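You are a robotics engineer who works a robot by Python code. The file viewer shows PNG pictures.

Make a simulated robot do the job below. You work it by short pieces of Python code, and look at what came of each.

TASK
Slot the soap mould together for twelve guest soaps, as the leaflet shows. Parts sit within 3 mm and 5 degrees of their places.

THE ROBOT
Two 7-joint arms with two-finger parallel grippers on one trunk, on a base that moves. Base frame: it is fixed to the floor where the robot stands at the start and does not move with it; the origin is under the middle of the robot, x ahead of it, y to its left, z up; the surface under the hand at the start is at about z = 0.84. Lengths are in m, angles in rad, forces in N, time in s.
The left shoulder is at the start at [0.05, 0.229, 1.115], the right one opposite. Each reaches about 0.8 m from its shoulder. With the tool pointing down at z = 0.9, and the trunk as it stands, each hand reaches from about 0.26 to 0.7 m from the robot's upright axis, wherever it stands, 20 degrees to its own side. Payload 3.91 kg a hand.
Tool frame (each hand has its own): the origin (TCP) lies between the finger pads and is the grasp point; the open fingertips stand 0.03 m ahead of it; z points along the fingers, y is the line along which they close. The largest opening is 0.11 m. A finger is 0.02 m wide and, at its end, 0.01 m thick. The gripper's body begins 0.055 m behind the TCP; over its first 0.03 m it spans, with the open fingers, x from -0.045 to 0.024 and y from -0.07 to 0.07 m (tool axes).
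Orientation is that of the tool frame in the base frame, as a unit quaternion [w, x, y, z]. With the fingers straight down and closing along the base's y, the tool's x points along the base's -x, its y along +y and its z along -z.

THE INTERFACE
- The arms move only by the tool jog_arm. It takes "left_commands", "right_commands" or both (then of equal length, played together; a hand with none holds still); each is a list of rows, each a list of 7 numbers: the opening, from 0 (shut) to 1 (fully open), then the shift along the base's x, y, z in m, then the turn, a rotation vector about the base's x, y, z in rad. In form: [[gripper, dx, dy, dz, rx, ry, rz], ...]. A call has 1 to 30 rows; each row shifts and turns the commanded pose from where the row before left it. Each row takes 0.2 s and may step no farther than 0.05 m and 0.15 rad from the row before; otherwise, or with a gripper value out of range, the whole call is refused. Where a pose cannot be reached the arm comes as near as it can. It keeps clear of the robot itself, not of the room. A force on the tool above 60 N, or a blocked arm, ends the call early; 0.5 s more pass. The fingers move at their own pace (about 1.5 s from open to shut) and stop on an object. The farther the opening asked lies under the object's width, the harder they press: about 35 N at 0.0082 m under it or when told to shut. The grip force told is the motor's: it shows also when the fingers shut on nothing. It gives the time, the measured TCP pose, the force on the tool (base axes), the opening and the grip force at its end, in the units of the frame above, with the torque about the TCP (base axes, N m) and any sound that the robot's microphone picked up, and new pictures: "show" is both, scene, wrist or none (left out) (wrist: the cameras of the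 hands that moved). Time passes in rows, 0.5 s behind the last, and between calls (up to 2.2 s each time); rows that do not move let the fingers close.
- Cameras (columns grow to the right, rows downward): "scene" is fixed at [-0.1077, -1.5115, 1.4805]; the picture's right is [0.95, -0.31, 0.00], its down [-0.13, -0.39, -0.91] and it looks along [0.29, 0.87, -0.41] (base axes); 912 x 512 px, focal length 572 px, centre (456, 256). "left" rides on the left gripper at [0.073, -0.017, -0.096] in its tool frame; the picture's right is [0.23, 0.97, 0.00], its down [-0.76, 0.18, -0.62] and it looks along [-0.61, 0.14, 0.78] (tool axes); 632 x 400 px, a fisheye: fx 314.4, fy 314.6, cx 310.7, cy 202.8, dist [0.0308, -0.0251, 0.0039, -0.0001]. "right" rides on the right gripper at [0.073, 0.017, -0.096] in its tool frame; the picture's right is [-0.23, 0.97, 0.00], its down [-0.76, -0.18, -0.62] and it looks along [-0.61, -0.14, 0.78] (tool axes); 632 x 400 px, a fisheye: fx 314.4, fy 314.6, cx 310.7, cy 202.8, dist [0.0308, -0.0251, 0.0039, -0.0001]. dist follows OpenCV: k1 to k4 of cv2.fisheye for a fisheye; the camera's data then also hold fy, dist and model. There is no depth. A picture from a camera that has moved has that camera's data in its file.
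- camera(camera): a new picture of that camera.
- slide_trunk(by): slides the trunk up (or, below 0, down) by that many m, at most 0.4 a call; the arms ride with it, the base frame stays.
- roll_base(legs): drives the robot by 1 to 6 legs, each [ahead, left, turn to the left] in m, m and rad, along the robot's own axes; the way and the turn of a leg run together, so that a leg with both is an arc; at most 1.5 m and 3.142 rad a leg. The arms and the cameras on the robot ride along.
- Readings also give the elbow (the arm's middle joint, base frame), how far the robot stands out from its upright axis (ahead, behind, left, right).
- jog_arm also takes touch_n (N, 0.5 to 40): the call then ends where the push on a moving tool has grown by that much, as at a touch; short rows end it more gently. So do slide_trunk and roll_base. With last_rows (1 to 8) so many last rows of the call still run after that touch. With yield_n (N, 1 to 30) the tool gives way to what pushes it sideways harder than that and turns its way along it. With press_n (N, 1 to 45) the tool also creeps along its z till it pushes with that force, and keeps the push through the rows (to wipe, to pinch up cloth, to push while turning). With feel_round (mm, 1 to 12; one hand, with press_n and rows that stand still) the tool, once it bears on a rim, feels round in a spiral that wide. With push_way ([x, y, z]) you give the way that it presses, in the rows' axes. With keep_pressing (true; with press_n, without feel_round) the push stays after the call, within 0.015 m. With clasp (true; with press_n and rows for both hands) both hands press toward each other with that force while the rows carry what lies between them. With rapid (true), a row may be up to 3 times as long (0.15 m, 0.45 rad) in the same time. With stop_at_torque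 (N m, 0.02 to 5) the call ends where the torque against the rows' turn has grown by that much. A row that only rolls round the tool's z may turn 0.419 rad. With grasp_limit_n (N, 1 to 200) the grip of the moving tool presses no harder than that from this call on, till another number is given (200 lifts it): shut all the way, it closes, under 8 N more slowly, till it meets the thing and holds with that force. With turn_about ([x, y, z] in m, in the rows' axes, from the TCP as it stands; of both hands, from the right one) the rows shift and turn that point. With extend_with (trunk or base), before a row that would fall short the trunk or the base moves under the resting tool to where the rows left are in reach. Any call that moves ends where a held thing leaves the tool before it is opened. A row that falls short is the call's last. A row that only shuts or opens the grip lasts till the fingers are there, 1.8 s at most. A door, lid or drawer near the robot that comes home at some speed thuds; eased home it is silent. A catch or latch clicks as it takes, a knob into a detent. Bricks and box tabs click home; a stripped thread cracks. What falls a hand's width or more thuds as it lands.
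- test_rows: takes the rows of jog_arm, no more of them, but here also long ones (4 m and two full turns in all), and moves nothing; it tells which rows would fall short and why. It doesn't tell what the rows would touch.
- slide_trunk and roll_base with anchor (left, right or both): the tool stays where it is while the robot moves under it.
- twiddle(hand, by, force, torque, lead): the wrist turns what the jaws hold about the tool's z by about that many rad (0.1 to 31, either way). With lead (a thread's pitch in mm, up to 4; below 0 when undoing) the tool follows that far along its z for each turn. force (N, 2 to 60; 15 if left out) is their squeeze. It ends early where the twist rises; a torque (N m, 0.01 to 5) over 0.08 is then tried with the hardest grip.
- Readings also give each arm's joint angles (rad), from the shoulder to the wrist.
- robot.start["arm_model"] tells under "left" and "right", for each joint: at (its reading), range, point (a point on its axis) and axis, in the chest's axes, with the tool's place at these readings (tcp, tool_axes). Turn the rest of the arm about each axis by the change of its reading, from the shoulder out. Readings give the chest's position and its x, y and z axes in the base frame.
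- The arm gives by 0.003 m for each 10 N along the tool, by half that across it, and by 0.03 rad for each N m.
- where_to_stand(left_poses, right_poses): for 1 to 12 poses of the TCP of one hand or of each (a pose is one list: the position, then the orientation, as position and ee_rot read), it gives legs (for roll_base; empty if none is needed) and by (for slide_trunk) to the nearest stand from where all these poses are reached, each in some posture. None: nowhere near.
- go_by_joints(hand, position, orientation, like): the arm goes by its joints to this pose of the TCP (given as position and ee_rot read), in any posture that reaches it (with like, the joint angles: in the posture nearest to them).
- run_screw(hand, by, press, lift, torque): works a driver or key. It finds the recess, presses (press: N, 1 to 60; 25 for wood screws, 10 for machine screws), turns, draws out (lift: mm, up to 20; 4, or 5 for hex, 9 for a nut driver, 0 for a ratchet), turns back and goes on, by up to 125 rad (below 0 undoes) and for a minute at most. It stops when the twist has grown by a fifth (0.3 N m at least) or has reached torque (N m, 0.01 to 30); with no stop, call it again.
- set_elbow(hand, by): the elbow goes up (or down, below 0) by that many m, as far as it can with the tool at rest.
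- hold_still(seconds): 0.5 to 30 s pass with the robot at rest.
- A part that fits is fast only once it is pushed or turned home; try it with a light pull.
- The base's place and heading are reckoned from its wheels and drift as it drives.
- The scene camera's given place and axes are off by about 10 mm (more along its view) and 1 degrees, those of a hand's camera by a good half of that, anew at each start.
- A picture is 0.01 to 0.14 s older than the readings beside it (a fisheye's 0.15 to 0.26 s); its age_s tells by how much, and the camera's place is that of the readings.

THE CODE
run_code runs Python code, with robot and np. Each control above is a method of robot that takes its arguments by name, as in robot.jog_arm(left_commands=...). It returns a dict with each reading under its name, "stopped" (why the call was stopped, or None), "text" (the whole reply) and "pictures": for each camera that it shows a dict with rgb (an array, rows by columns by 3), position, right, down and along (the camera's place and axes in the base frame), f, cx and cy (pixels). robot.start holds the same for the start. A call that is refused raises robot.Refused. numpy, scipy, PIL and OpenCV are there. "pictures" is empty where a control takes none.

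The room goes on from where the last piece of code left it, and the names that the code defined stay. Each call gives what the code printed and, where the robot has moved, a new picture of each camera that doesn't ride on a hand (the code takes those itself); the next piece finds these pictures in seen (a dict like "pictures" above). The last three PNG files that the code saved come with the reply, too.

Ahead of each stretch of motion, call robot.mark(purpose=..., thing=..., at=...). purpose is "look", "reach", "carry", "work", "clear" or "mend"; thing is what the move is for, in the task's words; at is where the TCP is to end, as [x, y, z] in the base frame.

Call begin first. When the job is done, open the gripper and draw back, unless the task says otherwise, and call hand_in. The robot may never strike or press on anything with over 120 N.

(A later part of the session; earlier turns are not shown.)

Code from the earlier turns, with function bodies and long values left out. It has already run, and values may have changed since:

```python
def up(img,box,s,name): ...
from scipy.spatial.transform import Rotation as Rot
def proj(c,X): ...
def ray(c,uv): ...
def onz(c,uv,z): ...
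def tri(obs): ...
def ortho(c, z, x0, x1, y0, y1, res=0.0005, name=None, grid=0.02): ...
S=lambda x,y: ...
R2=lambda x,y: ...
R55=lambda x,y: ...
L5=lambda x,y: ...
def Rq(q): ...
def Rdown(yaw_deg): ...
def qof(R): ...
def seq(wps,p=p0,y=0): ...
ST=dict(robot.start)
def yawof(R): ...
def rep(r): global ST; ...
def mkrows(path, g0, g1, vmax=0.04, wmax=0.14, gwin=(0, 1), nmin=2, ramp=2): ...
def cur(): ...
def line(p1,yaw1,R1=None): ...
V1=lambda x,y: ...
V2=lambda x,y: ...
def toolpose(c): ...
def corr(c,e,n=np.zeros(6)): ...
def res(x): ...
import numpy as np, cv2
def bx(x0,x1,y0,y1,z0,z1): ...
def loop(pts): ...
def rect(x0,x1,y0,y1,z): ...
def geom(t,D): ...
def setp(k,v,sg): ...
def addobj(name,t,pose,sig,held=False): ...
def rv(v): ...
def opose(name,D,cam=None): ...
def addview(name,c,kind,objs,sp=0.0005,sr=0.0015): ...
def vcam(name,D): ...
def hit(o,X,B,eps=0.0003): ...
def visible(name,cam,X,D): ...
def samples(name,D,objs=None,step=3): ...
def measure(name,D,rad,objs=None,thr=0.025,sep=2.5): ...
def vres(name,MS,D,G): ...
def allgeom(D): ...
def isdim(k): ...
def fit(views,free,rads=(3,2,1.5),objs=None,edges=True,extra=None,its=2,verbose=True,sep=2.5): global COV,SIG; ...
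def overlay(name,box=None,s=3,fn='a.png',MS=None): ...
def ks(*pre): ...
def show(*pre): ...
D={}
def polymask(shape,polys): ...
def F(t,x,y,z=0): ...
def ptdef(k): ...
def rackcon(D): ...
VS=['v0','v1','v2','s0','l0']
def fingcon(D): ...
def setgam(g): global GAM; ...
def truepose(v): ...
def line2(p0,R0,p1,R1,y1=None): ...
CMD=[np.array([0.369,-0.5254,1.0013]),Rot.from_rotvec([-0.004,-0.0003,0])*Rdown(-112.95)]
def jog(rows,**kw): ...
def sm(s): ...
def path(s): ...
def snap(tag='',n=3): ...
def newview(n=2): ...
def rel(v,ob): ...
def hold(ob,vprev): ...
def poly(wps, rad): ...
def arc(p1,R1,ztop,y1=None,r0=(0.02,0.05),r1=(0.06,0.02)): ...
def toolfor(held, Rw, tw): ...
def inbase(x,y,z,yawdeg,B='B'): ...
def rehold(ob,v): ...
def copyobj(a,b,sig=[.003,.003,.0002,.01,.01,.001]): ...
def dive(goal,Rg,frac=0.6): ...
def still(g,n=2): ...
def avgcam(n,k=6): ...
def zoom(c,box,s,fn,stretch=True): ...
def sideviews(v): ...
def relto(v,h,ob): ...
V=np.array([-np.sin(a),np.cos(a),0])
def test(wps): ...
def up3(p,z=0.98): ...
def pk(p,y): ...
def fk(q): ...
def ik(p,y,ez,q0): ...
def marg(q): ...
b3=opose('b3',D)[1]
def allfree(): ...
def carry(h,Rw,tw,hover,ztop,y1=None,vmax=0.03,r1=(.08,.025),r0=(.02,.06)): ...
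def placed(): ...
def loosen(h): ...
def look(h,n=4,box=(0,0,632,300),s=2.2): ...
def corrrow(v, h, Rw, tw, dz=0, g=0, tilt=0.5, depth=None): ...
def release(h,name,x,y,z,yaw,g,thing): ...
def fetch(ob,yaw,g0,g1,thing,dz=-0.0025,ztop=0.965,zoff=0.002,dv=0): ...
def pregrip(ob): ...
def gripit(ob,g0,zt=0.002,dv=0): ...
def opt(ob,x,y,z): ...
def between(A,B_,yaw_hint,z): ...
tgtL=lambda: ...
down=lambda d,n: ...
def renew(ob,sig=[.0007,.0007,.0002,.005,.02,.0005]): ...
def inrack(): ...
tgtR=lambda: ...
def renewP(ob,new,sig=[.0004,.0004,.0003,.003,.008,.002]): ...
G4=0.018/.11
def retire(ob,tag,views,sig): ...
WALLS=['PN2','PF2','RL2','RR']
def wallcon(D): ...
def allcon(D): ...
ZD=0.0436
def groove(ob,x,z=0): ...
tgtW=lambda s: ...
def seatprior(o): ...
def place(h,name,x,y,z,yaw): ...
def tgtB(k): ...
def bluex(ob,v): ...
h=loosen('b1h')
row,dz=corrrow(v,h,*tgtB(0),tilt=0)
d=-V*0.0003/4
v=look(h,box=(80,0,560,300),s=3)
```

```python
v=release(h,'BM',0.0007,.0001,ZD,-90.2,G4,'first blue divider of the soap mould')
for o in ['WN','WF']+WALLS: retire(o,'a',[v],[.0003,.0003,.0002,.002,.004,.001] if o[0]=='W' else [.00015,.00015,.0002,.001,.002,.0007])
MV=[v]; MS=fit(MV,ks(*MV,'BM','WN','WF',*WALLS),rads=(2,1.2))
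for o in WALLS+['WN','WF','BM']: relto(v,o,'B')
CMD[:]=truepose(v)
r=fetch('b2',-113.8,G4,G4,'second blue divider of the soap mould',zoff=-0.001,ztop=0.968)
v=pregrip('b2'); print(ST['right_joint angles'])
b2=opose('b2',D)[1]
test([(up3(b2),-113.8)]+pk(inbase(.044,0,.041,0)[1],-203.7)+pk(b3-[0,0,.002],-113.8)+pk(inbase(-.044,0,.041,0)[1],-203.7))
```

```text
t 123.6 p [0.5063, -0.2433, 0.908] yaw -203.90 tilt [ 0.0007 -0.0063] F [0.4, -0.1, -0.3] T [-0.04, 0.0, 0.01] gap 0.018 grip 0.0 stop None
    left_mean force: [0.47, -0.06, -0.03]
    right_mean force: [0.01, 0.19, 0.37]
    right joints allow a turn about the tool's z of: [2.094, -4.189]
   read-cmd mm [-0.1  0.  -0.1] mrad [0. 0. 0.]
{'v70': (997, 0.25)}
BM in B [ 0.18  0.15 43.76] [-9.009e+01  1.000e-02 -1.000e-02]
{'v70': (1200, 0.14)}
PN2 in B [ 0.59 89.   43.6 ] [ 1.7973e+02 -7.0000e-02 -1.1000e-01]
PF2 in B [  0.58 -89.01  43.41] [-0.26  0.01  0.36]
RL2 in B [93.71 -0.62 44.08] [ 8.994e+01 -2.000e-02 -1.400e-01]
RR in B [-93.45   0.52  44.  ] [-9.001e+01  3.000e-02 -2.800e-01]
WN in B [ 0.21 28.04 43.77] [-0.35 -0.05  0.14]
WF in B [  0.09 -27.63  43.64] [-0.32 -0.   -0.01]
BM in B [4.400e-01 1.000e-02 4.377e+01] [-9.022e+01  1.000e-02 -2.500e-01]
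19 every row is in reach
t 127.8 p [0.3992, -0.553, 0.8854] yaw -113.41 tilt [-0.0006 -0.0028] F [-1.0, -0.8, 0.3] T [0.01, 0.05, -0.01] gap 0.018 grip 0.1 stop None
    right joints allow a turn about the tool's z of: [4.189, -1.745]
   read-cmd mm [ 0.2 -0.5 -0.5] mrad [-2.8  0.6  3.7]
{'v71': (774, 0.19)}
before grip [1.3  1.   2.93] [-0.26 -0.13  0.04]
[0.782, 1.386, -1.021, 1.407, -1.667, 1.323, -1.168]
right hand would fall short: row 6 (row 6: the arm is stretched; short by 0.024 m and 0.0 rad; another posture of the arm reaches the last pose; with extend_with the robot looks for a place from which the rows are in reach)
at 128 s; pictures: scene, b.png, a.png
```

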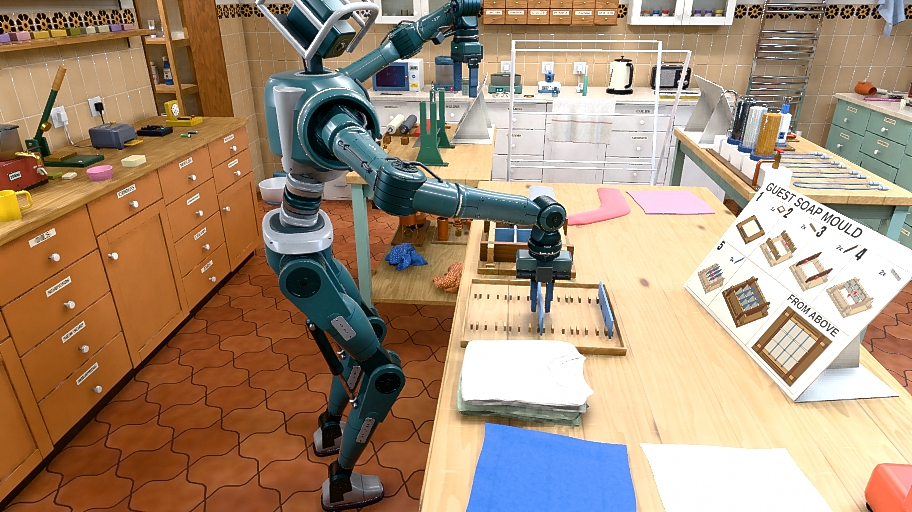

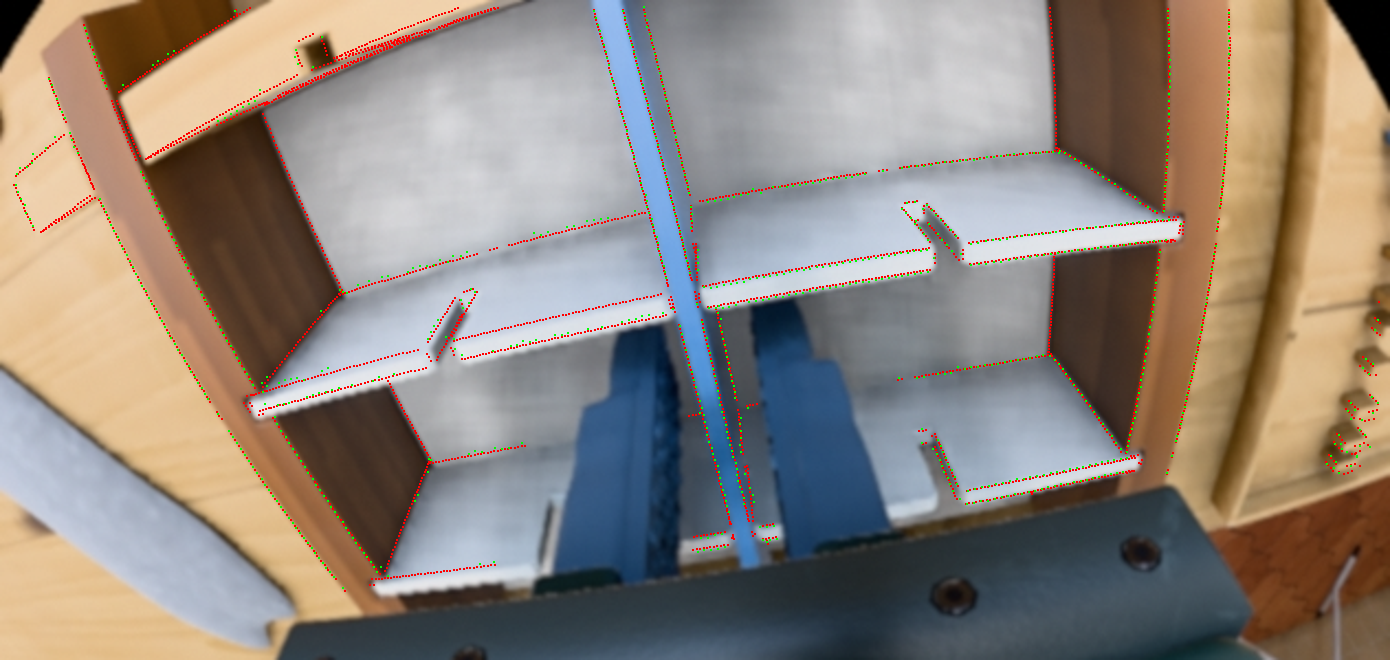

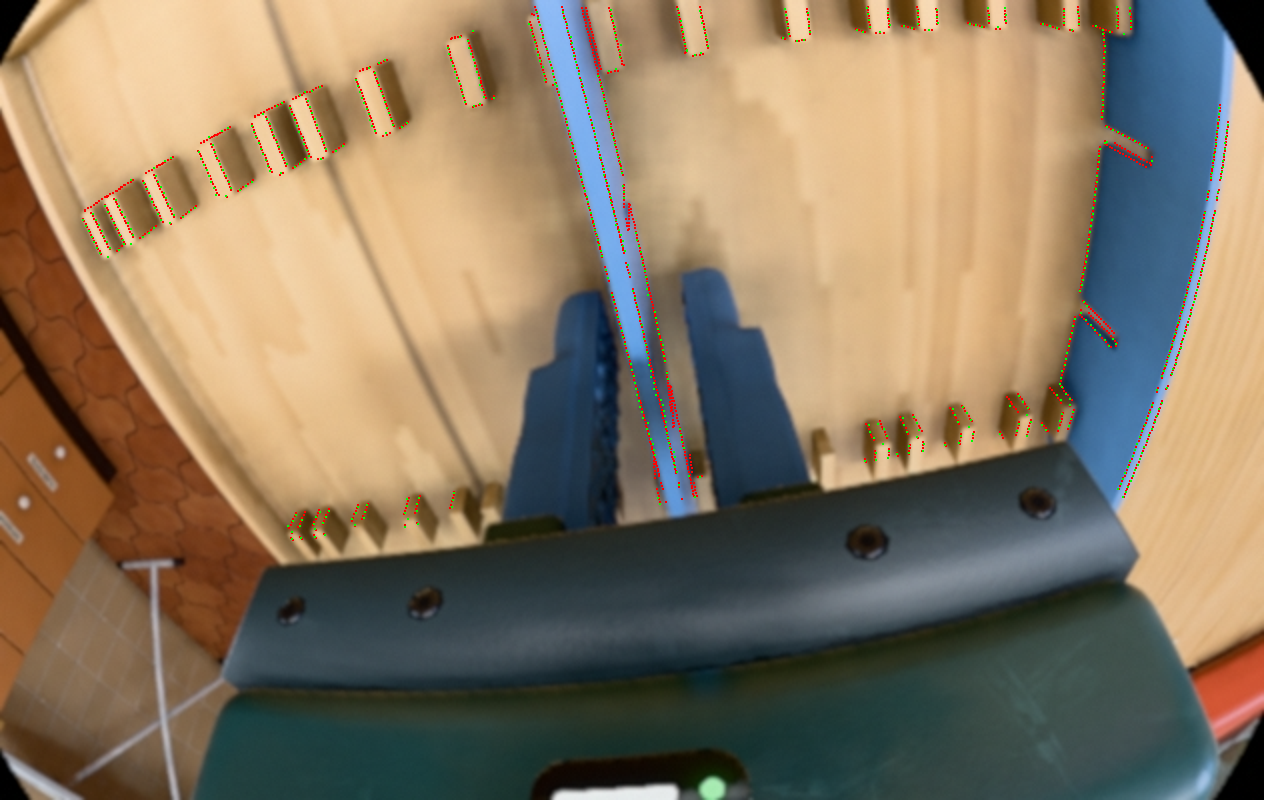

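```python
v=gripit('b2',G4,zt=0.003)
print((rel(v,'b2')[0]*1000).round(2)); bluex('b2',v)
assert 0.002<ST['right_finger_gap']<0.005
rows,gp=carry('b2h',*tgtB(1),0.0485,0.978,r1=(.08,.015))
robot.mark(purpose='carry',thing='second blue divider of the soap mould',at=gp)
r=jog(rows); print(ST['right_joint angles'])
```

```text
{'v72': (776, 0.2)}
before grip [1.29 1.   2.93] [-0.26 -0.13  0.04]
corr [-0.23  1.29 -0.06] -0.008
t 128.5 p [0.4001, -0.5513, 0.8861] yaw -113.92 tilt [ 0.0011 -0.0017] F [1.1, 0.4, 0.1] T [0.0, -0.02, 0.0] gap 0.0031 grip 34.8 stop None
    right joints allow a turn about the tool's z of: [4.014, -1.745]
   read-cmd mm [ 1.3 -0.1  0.3] mrad [-1.7 -1.1  1.6]
{'v73': (737, 0.19)}
v73 n0=0.03(0.03) n1=-0.18(0.03) n2=0.44(0.04) n3=-1.77(0.55) n4=1.42(0.50) n5=-0.63(0.20)
b2h x=-0.51(0.27) y=0.05(0.06) z=2.94(0.20) yaw=0.08(0.06) rx=0.09(0.07) ry=-0.13(0.06)
[-0.63 -0.29  2.98]
target in B [44.94 -0.21 43.59] -89.99 span 169.13
white slots off u,v -0.16 -0.44
22 every row is in reach [ 0.5245 -0.2044  0.9052] -203.74621372066616
t 133.0 p [0.5247, -0.204, 0.955] yaw -203.43 tilt [-0.0043 -0.0011] F [-0.2, -0.6, 0.4] T [0.0, 0.02, 0.02] gap 0.0031 grip 35.3 stop None
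    left_mean force: [-0.15, -0.26, 0.08]
    right_mean force: [0.11, 0.03, -0.74]
    right joints allow a turn about the tool's z of: [1.92, -4.189]
   read-cmd mm [0.2 0.4 1.3] mrad [-0.6  1.7  5.5]
[1.159, 0.609, -1.101, 1.47, -1.93, 1.752, 1.157]
at 133 s; pictures: scene, a.png
```

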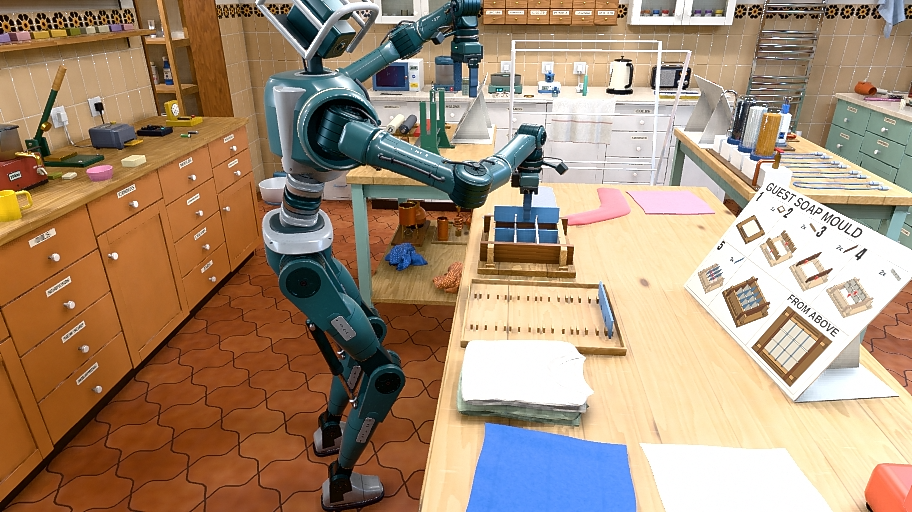

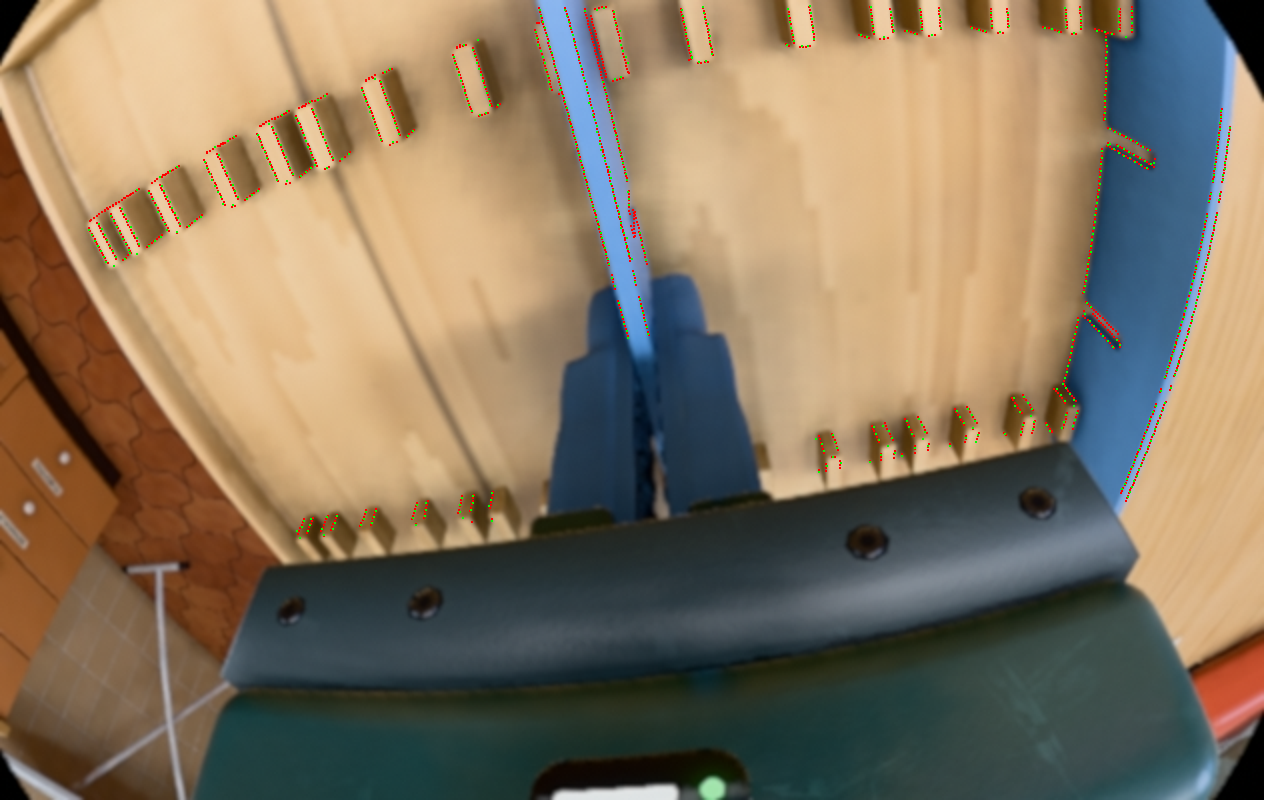

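```python
assert ST['right_finger_gap']>0.002
h=loosen('b2h'); v=look(h); MV.append(v)
MS=fit(MV,ks(*MV,h,'WN','WF','BM',*WALLS),rads=(2,1.2))
for o in WALLS+['WN','WF','BM',h]: relto(v,o,'B')
overlay(v,(130,0,610,300),s=3,MS=MS); corrrow(v,h,*tgtB(1),tilt=.3);
```

```text
{'v74': (1140, 0.17)}
v74 n0=-0.33(0.04) n1=0.97(0.05) n2=-0.41(0.06) n3=-3.54(0.63) n4=5.09(0.58) n5=-1.56(0.26)
b2h2 x=-0.27(0.19) y=0.07(0.06) z=2.93(0.20) yaw=0.12(0.06) rx=-0.00(0.07) ry=-0.13(0.09)
b2h2 in B [ 4.541e+01 -9.000e-02  9.078e+01] [-89.71   0.18  -0.4 ]
{'v70': (1196, 0.13), 'v74': (1146, 0.14)}
PN2 in B [ 0.34 88.96 43.61] [ 1.7977e+02 -8.0000e-02 -1.2000e-01]
PF2 in B [  0.63 -89.09  43.47] [-0.25  0.01  0.35]
RL2 in B [93.86 -0.56 43.82] [ 8.991e+01 -6.000e-02 -7.000e-02]
RR in B [-93.56   0.57  44.29] [-9.001e+01  3.000e-02 -2.900e-01]
WN in B [ 0.24 28.09 43.84] [-0.48 -0.02  0.14]
WF in B [-1.000e-02 -2.766e+01  4.369e+01] [-0.41  0.02  0.02]
BM in B [ 0.35  0.26 44.05] [-9.021e+01 -1.000e-02 -3.400e-01]
b2h2 in B [45.35 -0.19 91.01] [-89.74   0.18  -0.43]
target in B [44.84 -0.25 43.59] -89.89 span 169.19
white slots off u,v -0.13 -0.37
corr mm [ -0.08  -0.42 -47.42] u,v 0.09 -0.41 mrad [ 1.7 -1.7 -2.7]
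at 133 s; pictures: a.png
```

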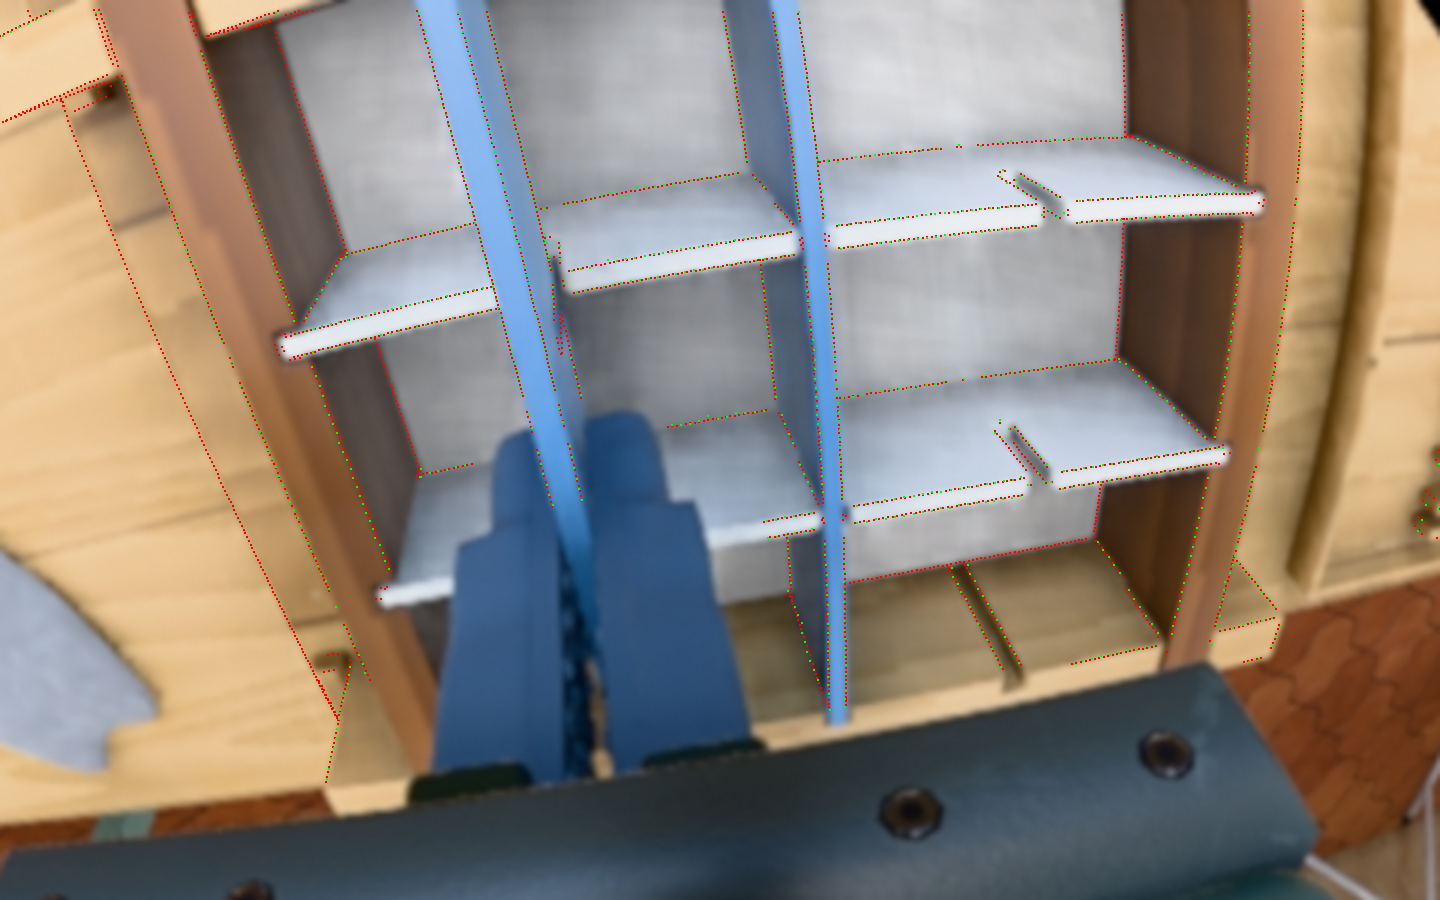

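```python
def tgtB2(k):
    R,t=tgtB(k); return inbase(0,0,0,-90.03)[0],t
row,dz=corrrow(v,h,*tgtB2(1),dz=-0.0015,tilt=.3)
row[1:3]=np.array(row[1:3])*0.8; row[6]*=.85
r=jog([row]+down(.0007,1)+still(0,3),touch_n=3)
v=look(h,box=(130,0,610,300),s=3); VS.remove(v); corrrow(v,h,*tgtB2(1),tilt=0);
```

```text
target in B [44.84 -0.25 43.59] -89.89 span 169.19
white slots off u,v -0.13 -0.37
corr mm [ -0.08  -0.42 -47.42] u,v 0.1 -0.41 mrad [ 1.7 -1.8 -5.2]
t 134.2 p [0.524, -0.206, 0.9522] yaw -204.01 tilt [-0.0047 -0.0031] F [0.3, -0.3, -0.2] T [-0.01, 0.01, -0.01] gap 0.0031 grip 35.3 stop None
    left_mean force: [-0.15, -0.08, 0.16]
    right_mean force: [-0.02, 0.1, -0.32]
    right joints allow a turn about the tool's z of: [1.92, -4.189]
   read-cmd mm [-0.7 -1.7  1.8] mrad [-0.1 -1.3 -4. ]
{'v75': (1136, 0.13)}
v75 n0=0.42(0.04) n1=-0.66(0.04) n2=0.99(0.06) n3=-4.88(0.61) n4=4.74(0.56) n5=-1.18(0.24)
b2h2 x=-0.28(0.20) y=0.04(0.06) z=2.94(0.20) yaw=0.13(0.06) rx=0.00(0.07) ry=-0.13(0.09)
b2h2 in B [44.01 -0.14 88.22] [-90.16   0.15  -0.45]
target in B [44.84 -0.25 43.59] -89.89 span 169.19
white slots off u,v -0.13 -0.37
corr mm [  0.55   0.88 -44.62] u,v 0.16 1.03 mrad [ 0.  -0.   2.3]
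at 134 s; pictures: scene, a.png
```

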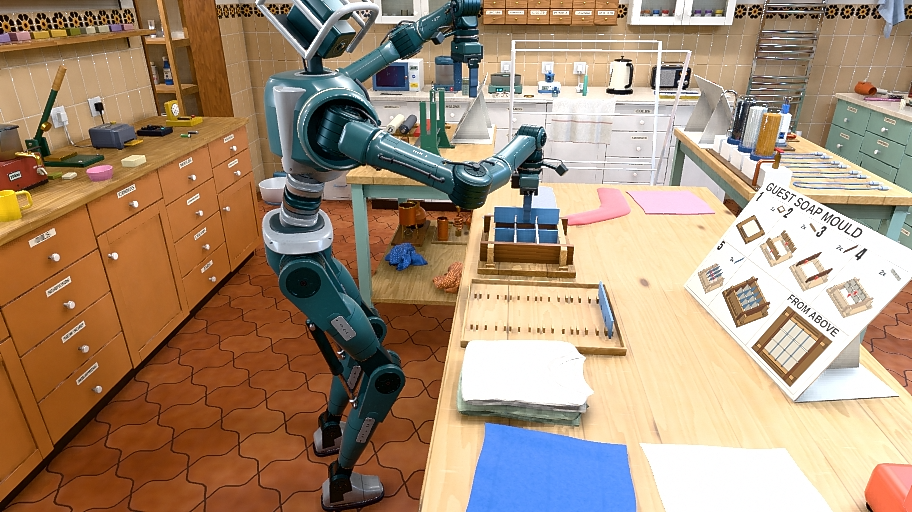

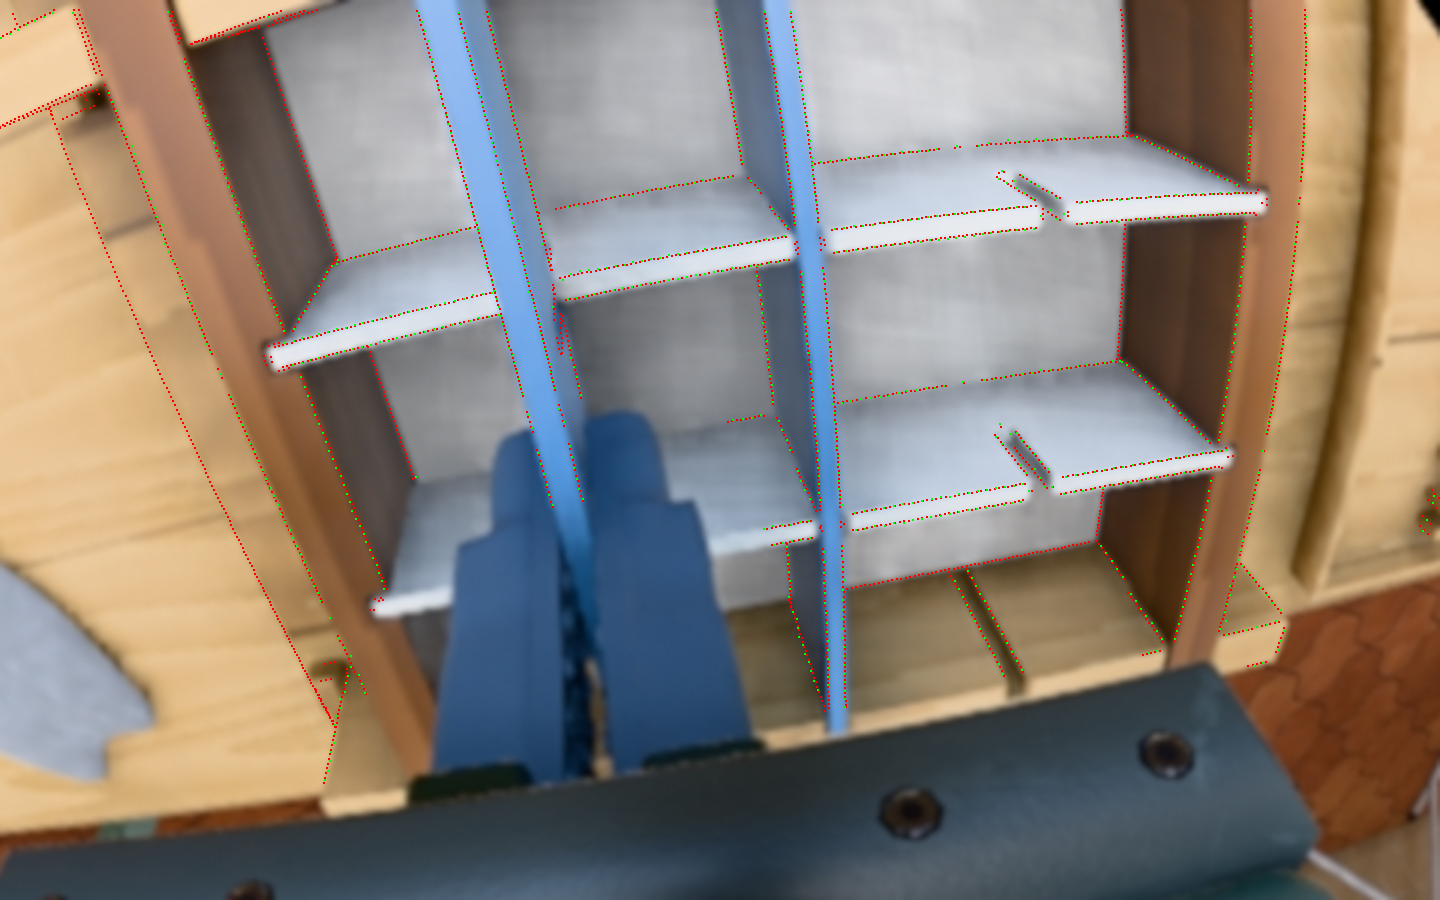

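```python
v=look(h,box=(130,0,610,300),s=3); VS.remove(v); row,dz=corrrow(v,h,*tgtB2(1),tilt=0)
row[1:3]=np.array(row[1:3])*0.75; row[6]*=.5
r=jog([row]+still(0,1)+down(.004,4)+down(.0168,4)+still(0),touch_n=3.5)
v=look(h,box=(130,0,610,300),s=3); VS.remove(v); corrrow(v,h,*tgtB2(1),tilt=0,depth=.022);
```

```text
{'v76': (1140, 0.14)}
v76 n0=0.42(0.04) n1=-0.67(0.04) n2=0.99(0.06) n3=-4.79(0.61) n4=4.76(0.55) n5=-1.22(0.24)
b2h2 x=-0.28(0.20) y=0.04(0.06) z=2.94(0.20) yaw=0.13(0.06) rx=-0.01(0.07) ry=-0.13(0.09)
b2h2 in B [44.01 -0.14 88.22] [-90.17   0.15  -0.46]
target in B [44.84 -0.25 43.59] -89.89 span 169.19
white slots off u,v -0.13 -0.37
corr mm [  0.56   0.89 -44.62] u,v 0.16 1.04 mrad [ 0.  -0.   2.4]
t 136.8 p [0.5254, -0.2034, 0.9316] yaw -204.01 tilt [-0.0071 -0.0046] F [-0.2, 0.8, -1.8] T [0.07, -0.01, -0.03] gap 0.0031 grip 34.6 stop None
    left_mean force: [-0.37, 0.14, 0.04]
    right_mean force: [-0.16, -0.44, -0.28]
    right joints allow a turn about the tool's z of: [2.094, -4.189]
   read-cmd mm [0.8 1.1 2.6] mrad [ 0.5 -0.3 -1.9]
{'v77': (1161, 0.13)}
v77 n0=0.20(0.03) n1=0.98(0.03) n2=-1.11(0.05) n3=-3.90(0.56) n4=4.47(0.49) n5=-1.83(0.25)
b2h2 x=-0.30(0.20) y=0.04(0.06) z=2.94(0.20) yaw=0.09(0.06) rx=0.04(0.07) ry=-0.13(0.09)
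b2h2 in B [45.17 -0.97 67.97] [-90.24   0.14  -0.43]
target in B [44.84 -0.25 43.59] -89.89 span 169.19
white slots off u,v -0.13 -0.37
corr mm [-8.000e-01  2.000e-02 -2.438e+01] u,v -0.74 -0.3 mrad [ 0.  -0.   3.6]
at 137 s; pictures: scene, a.png
```

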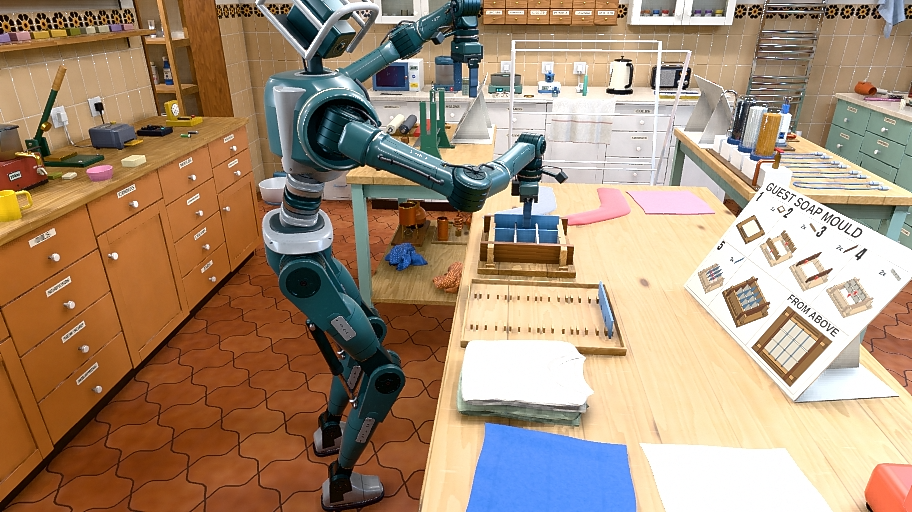

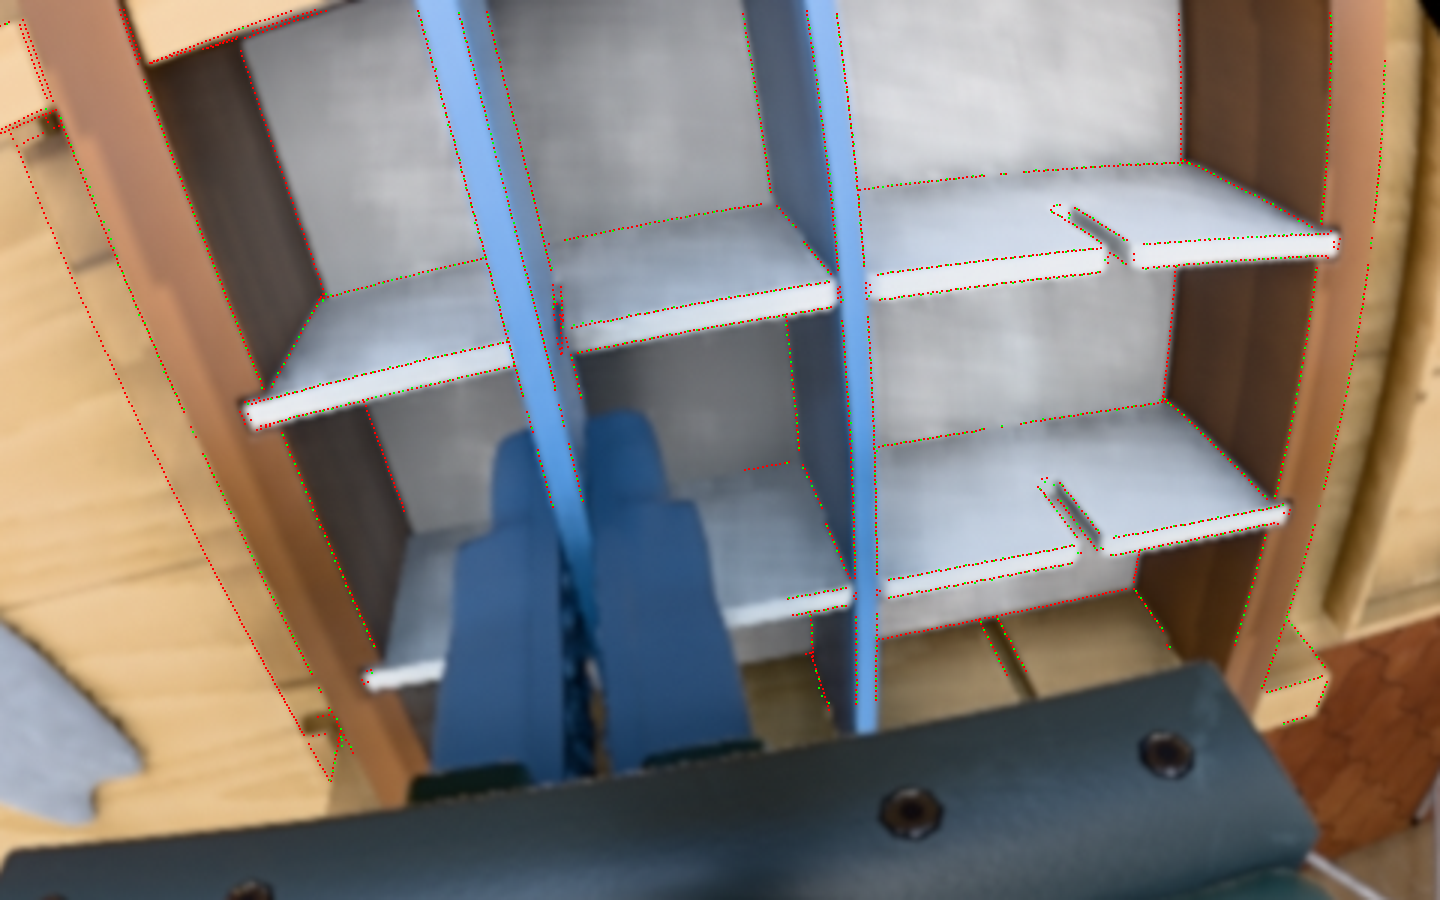

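```python
v=look(h,box=(130,0,610,300),s=3); VS.remove(v); Rw,tw=tgtB2(1); row,dz=corrrow(v,h,Rw,tw-V*.00015,tilt=0,depth=.022,dz=-.0008)
row[1:3]=np.array(row[1:3])*0.7; row[6]*=.4
r=jog([row]+down(.004,4)+down(.016,4)+down(.006,4)+still(0),touch_n=4)
v=look(h,box=(130,0,610,300),s=3); VS.remove(v)
```

```text
{'v78': (1157, 0.14)}
v78 n0=0.20(0.03) n1=0.99(0.03) n2=-1.11(0.05) n3=-3.92(0.57) n4=4.49(0.49) n5=-1.82(0.25)
b2h2 x=-0.30(0.20) y=0.04(0.06) z=2.94(0.20) yaw=0.09(0.06) rx=0.03(0.07) ry=-0.13(0.09)
b2h2 in B [45.17 -0.97 67.97] [-90.23   0.14  -0.44]
target in B [44.84 -0.25 43.59] -89.89 span 169.19
white slots off u,v -0.13 -0.37
corr mm [ -0.86  -0.12 -24.38] u,v -0.74 -0.45 mrad [ 0.  -0.   3.6]
t 140.1 p [0.5242, -0.2039, 0.9075] yaw -204.01 tilt [-0.0047 -0.0031] F [-1.0, 0.6, 0.3] T [-0.01, -0.07, 0.04] gap 0.0031 grip 35.0 stop stopped in row 14 (right hand): the force on the tool changed by as much as was asked; the commanded pose now lies on the row's line, as far along as the tool got
    right joints allow a turn about the tool's z of: [1.92, -4.189]
    stopped in row 14 (right hand): the force on the tool changed by as much as was asked; the commanded pose now lies on the row's line, as far along as the tool got
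   read-cmd mm [-0.7  0.6  4.7] mrad [ 2.5 -2.7 -1.6]
{'v79': (1213, 0.15)}
v79 n0=0.44(0.02) n1=0.73(0.02) n2=-1.56(0.04) n3=-4.17(0.48) n4=3.42(0.42) n5=-2.70(0.23)
b2h2 x=-0.29(0.20) y=0.09(0.06) z=2.89(0.20) yaw=0.02(0.07) rx=0.04(0.12) ry=-0.12(0.09)
b2h2 in B [44.66 -0.21 43.57] [-9.031e+01 -1.000e-02 -3.800e-01]
at 140 s; pictures: scene, a.png
```

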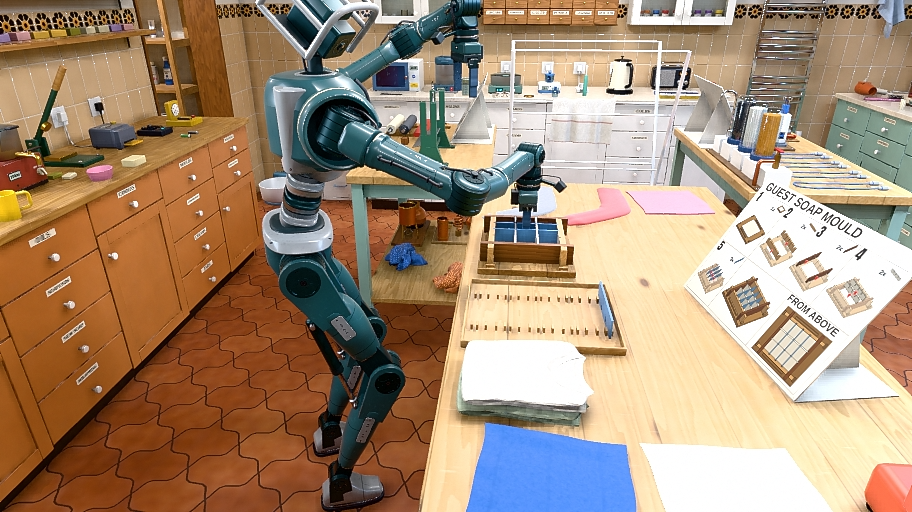

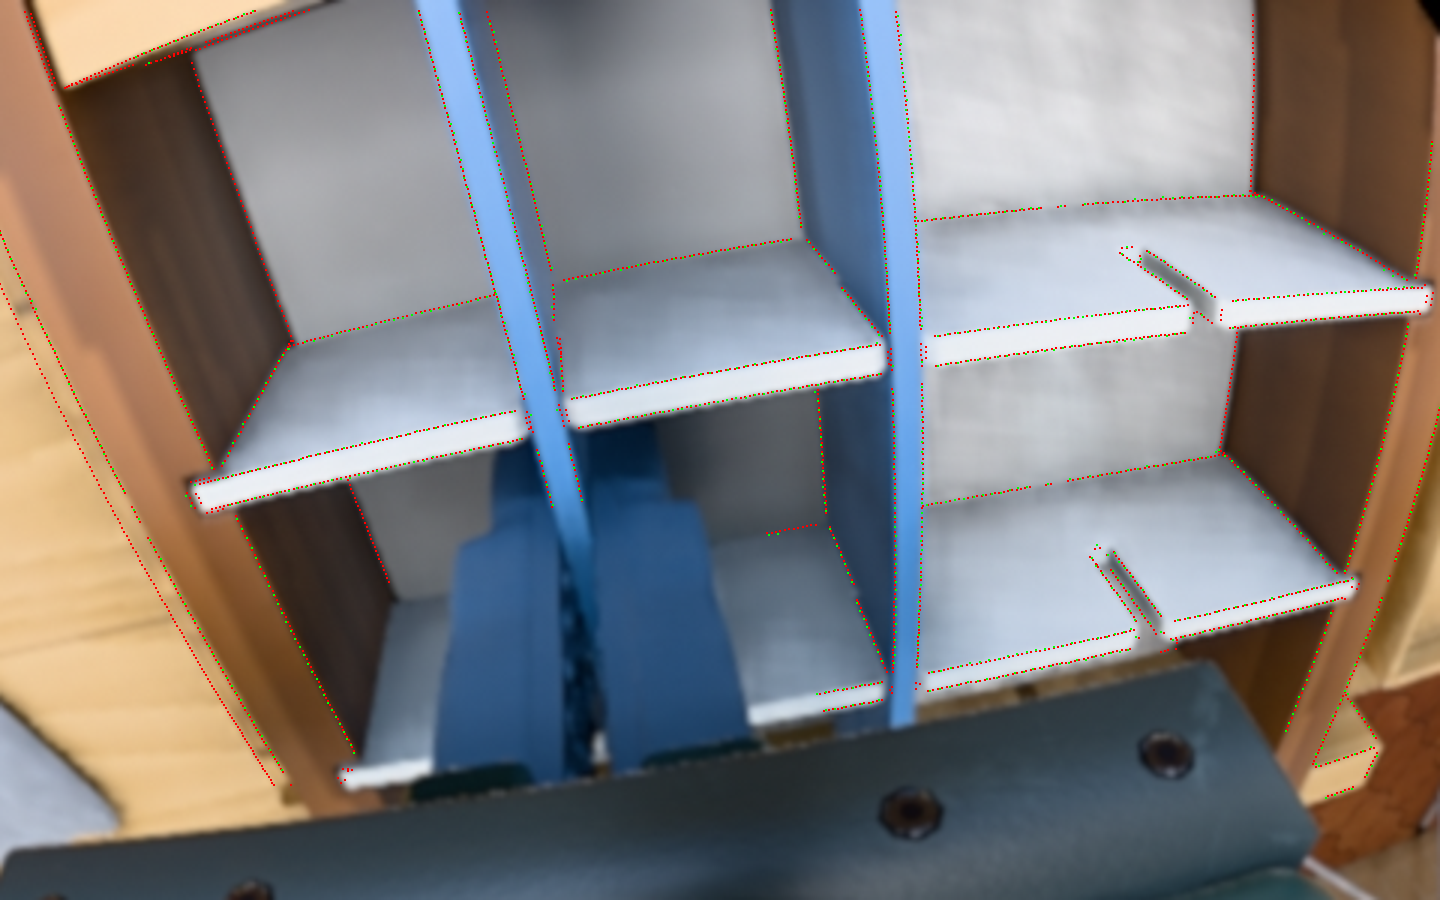

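```python
v=release(h,'BL',0.0446,-.0002,ZD,-90.25,G4,'second blue divider of the soap mould'); MV.append(v)
MS=fit(MV,ks(*MV,'BM','BL','WN','WF',*WALLS),rads=(2,1.2))
for o in ['WN','WF','BM','BL']: relto(v,o,'B')
CMD[:]=truepose(v)
goal=opose('b3',D)[1]+[0,0,-.002]; y=np.degrees(D['b3.yaw'])-180
p0_,R0_=CMD; f=poly([[*p0_,yawof(R0_)],[p0_[0],p0_[1],.968,yawof(R0_)],[goal[0],goal[1],.968,y-.3]],[(.015,.05)])
e0=(R0_*Rdown(yawof(R0_)).inv()).as_rotvec()
def path(s):
    w=f(s); return w[:3],Rot.from_rotvec(e0*(1-sm((s-.25)/.5)))*Rdown(w[3])
rows=mkrows(path,G4,G4,vmax=.032,wmax=.14,ramp=3)+still(G4,1)
t=robot.test_rows(right_commands=rows)['text']; print(len(rows),t); assert 'every row' in t
robot.mark(purpose='reach',thing='third blue divider of the soap mould',at=[float(a) for a in goal])
r=jog(rows); print(ST['right_joint angles'],ST['chest position'])
```

```text
t 140.7 p [0.5242, -0.2039, 0.9075] yaw -204.01 tilt [-0.0047 -0.0031] F [0.0, 0.6, -0.4] T [-0.04, -0.01, 0.01] gap 0.018 grip 0.0 stop None
    left_mean force: [-0.16, 0.17, 0.16]
    right_mean force: [0.09, -0.06, 0.22]
    right joints allow a turn about the tool's z of: [1.92, -4.189]
   read-cmd mm [0. 0. 0.] mrad [-0. -0.  0.]
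{'v80': (1249, 0.16)}
BL in B [44.58 -0.29 43.72] [-9.029e+01  1.000e-02 -3.100e-01]
{'v70': (1195, 0.13), 'v74': (1148, 0.15), 'v80': (1247, 0.15)}
WN in B [ 0.17 28.12 43.86] [-0.44 -0.02  0.13]
WF in B [-4.000e-02 -2.764e+01  4.372e+01] [-0.38  0.03  0.05]
BM in B [ 0.25  0.32 44.19] [-9.021e+01 -1.000e-02 -2.000e-01]
BL in B [44.49 -0.26 43.73] [-9.031e+01  1.000e-02 -2.400e-01]
19 every row is in reach
t 145.0 p [0.5247, -0.6058, 0.9702] yaw -113.92 tilt [-0.0022  0.0034] F [0.3, -0.2, 1.2] T [0.03, 0.02, -0.01] gap 0.018 grip 0.0 stop None
    right joints allow a turn about the tool's z of: [4.712, -1.222]
   read-cmd mm [1.1 1.1 2.2] mrad [3.4 2.2 0.8]
[1.407, 0.829, -1.15, 0.346, -1.887, 1.569, -1.656] [-0.0011, 0.0008, 1.1958]
at 145 s; pictures: scene, b.png
```

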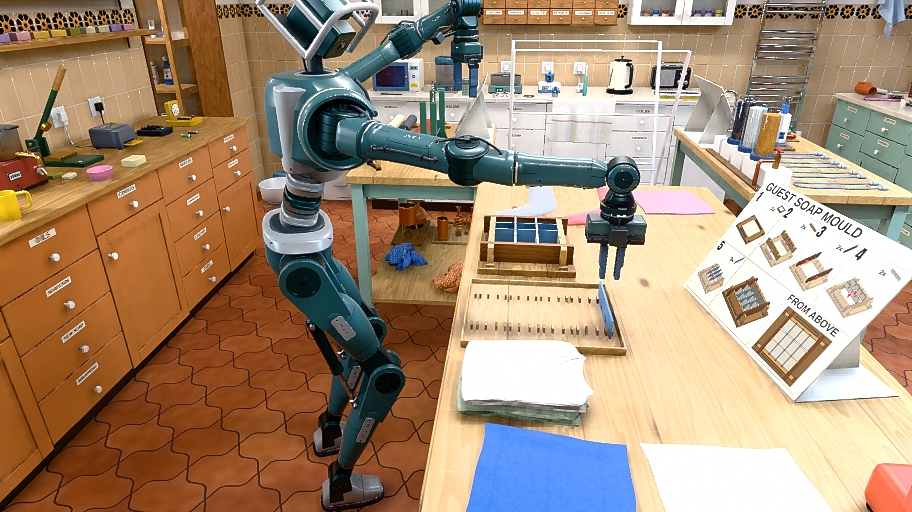

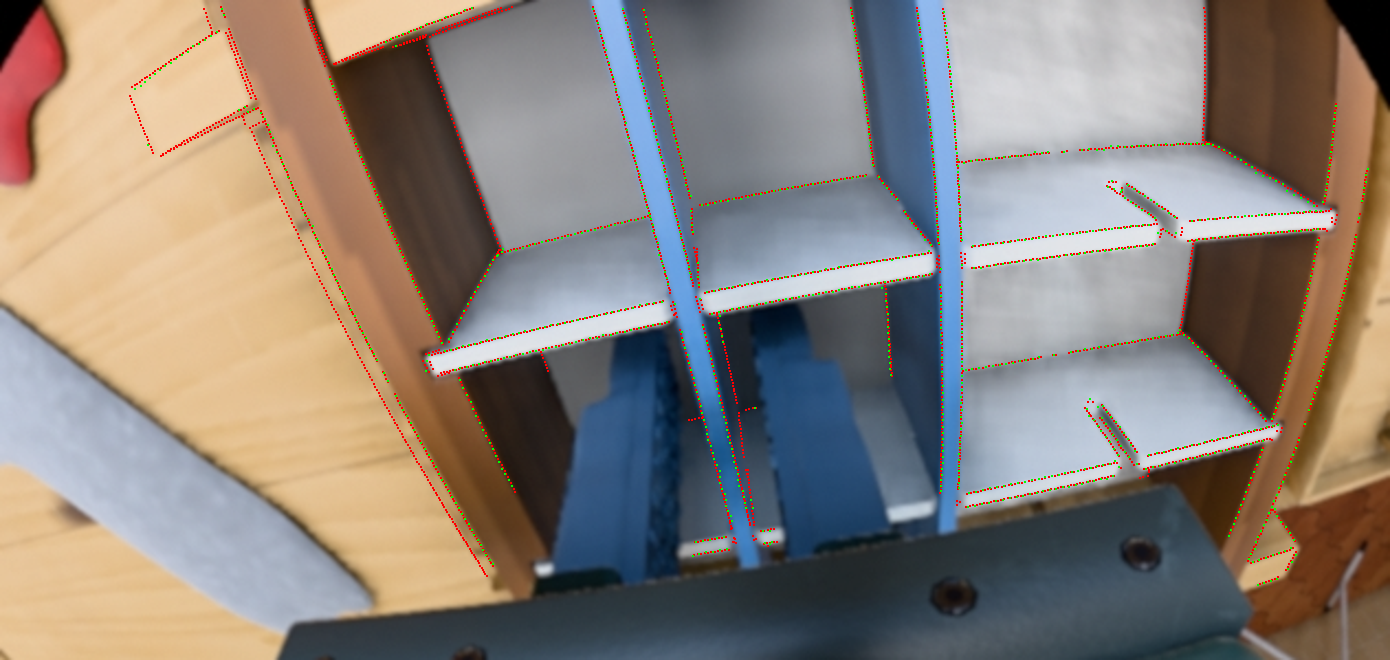

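```python
v=pregrip('b3')
```

```text
{'v81': (397, 0.21)}
before grip [ -0.21   0.23 -80.73] [0.29 0.05 0.03]
at 145 s; pictures: a.png
```

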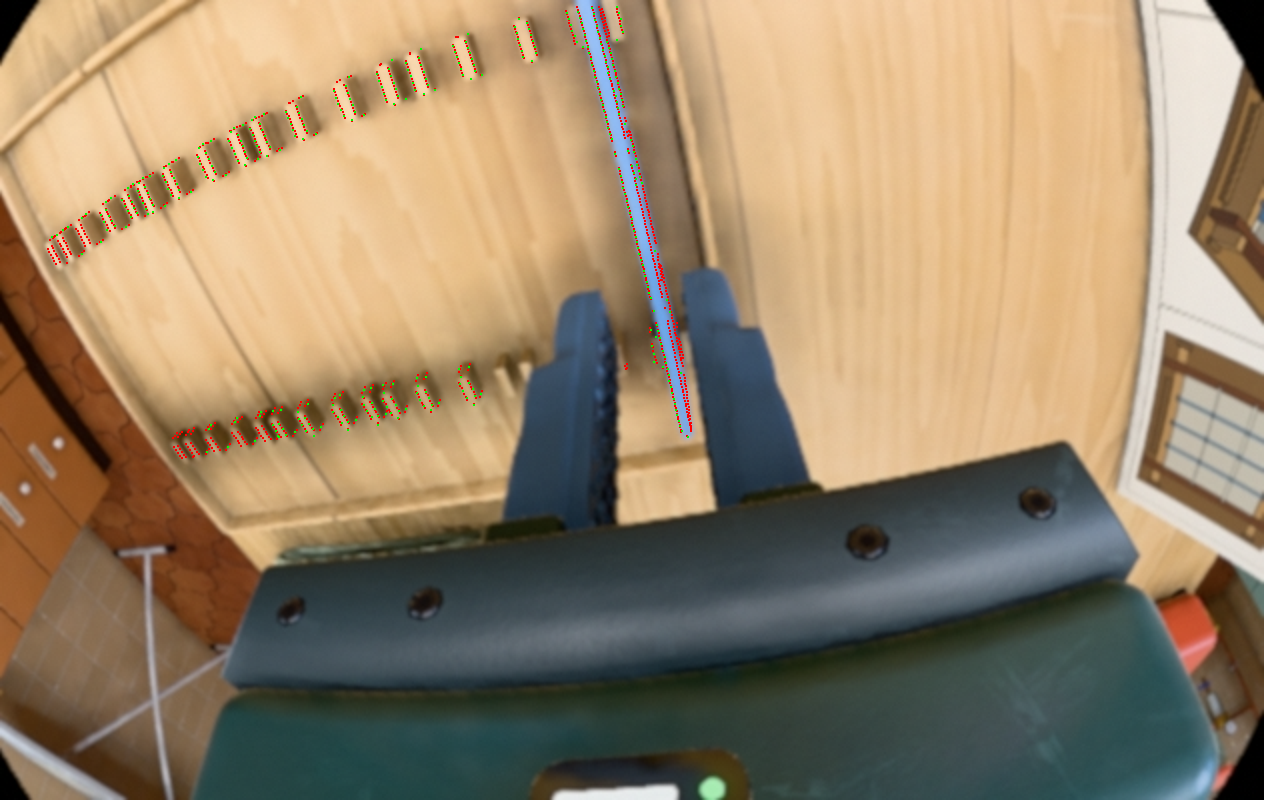

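```python
rep(robot.slide_trunk(by=-0.081))
v=pregrip('b3'); CMD[:]=truepose(v)
test([(up3(b3),-113.8)]+pk(inbase(-.044,0,.041,0)[1],-203.7))
```

```text
t 146.6 p [0.524, -0.6061, 0.8901] yaw -114.08 tilt [-0.0022  0.0034] F [-0.6, 0.4, 0.5] T [-0.03, -0.01, 0.02] gap 0.018 grip 0.1 stop None
{'v82': (516, 0.26)}
before grip [-1.13  0.63 -1.61] [ 0.39  0.15 -0.05]
every row is in reach
at 147 s; pictures: scene, a.png
```

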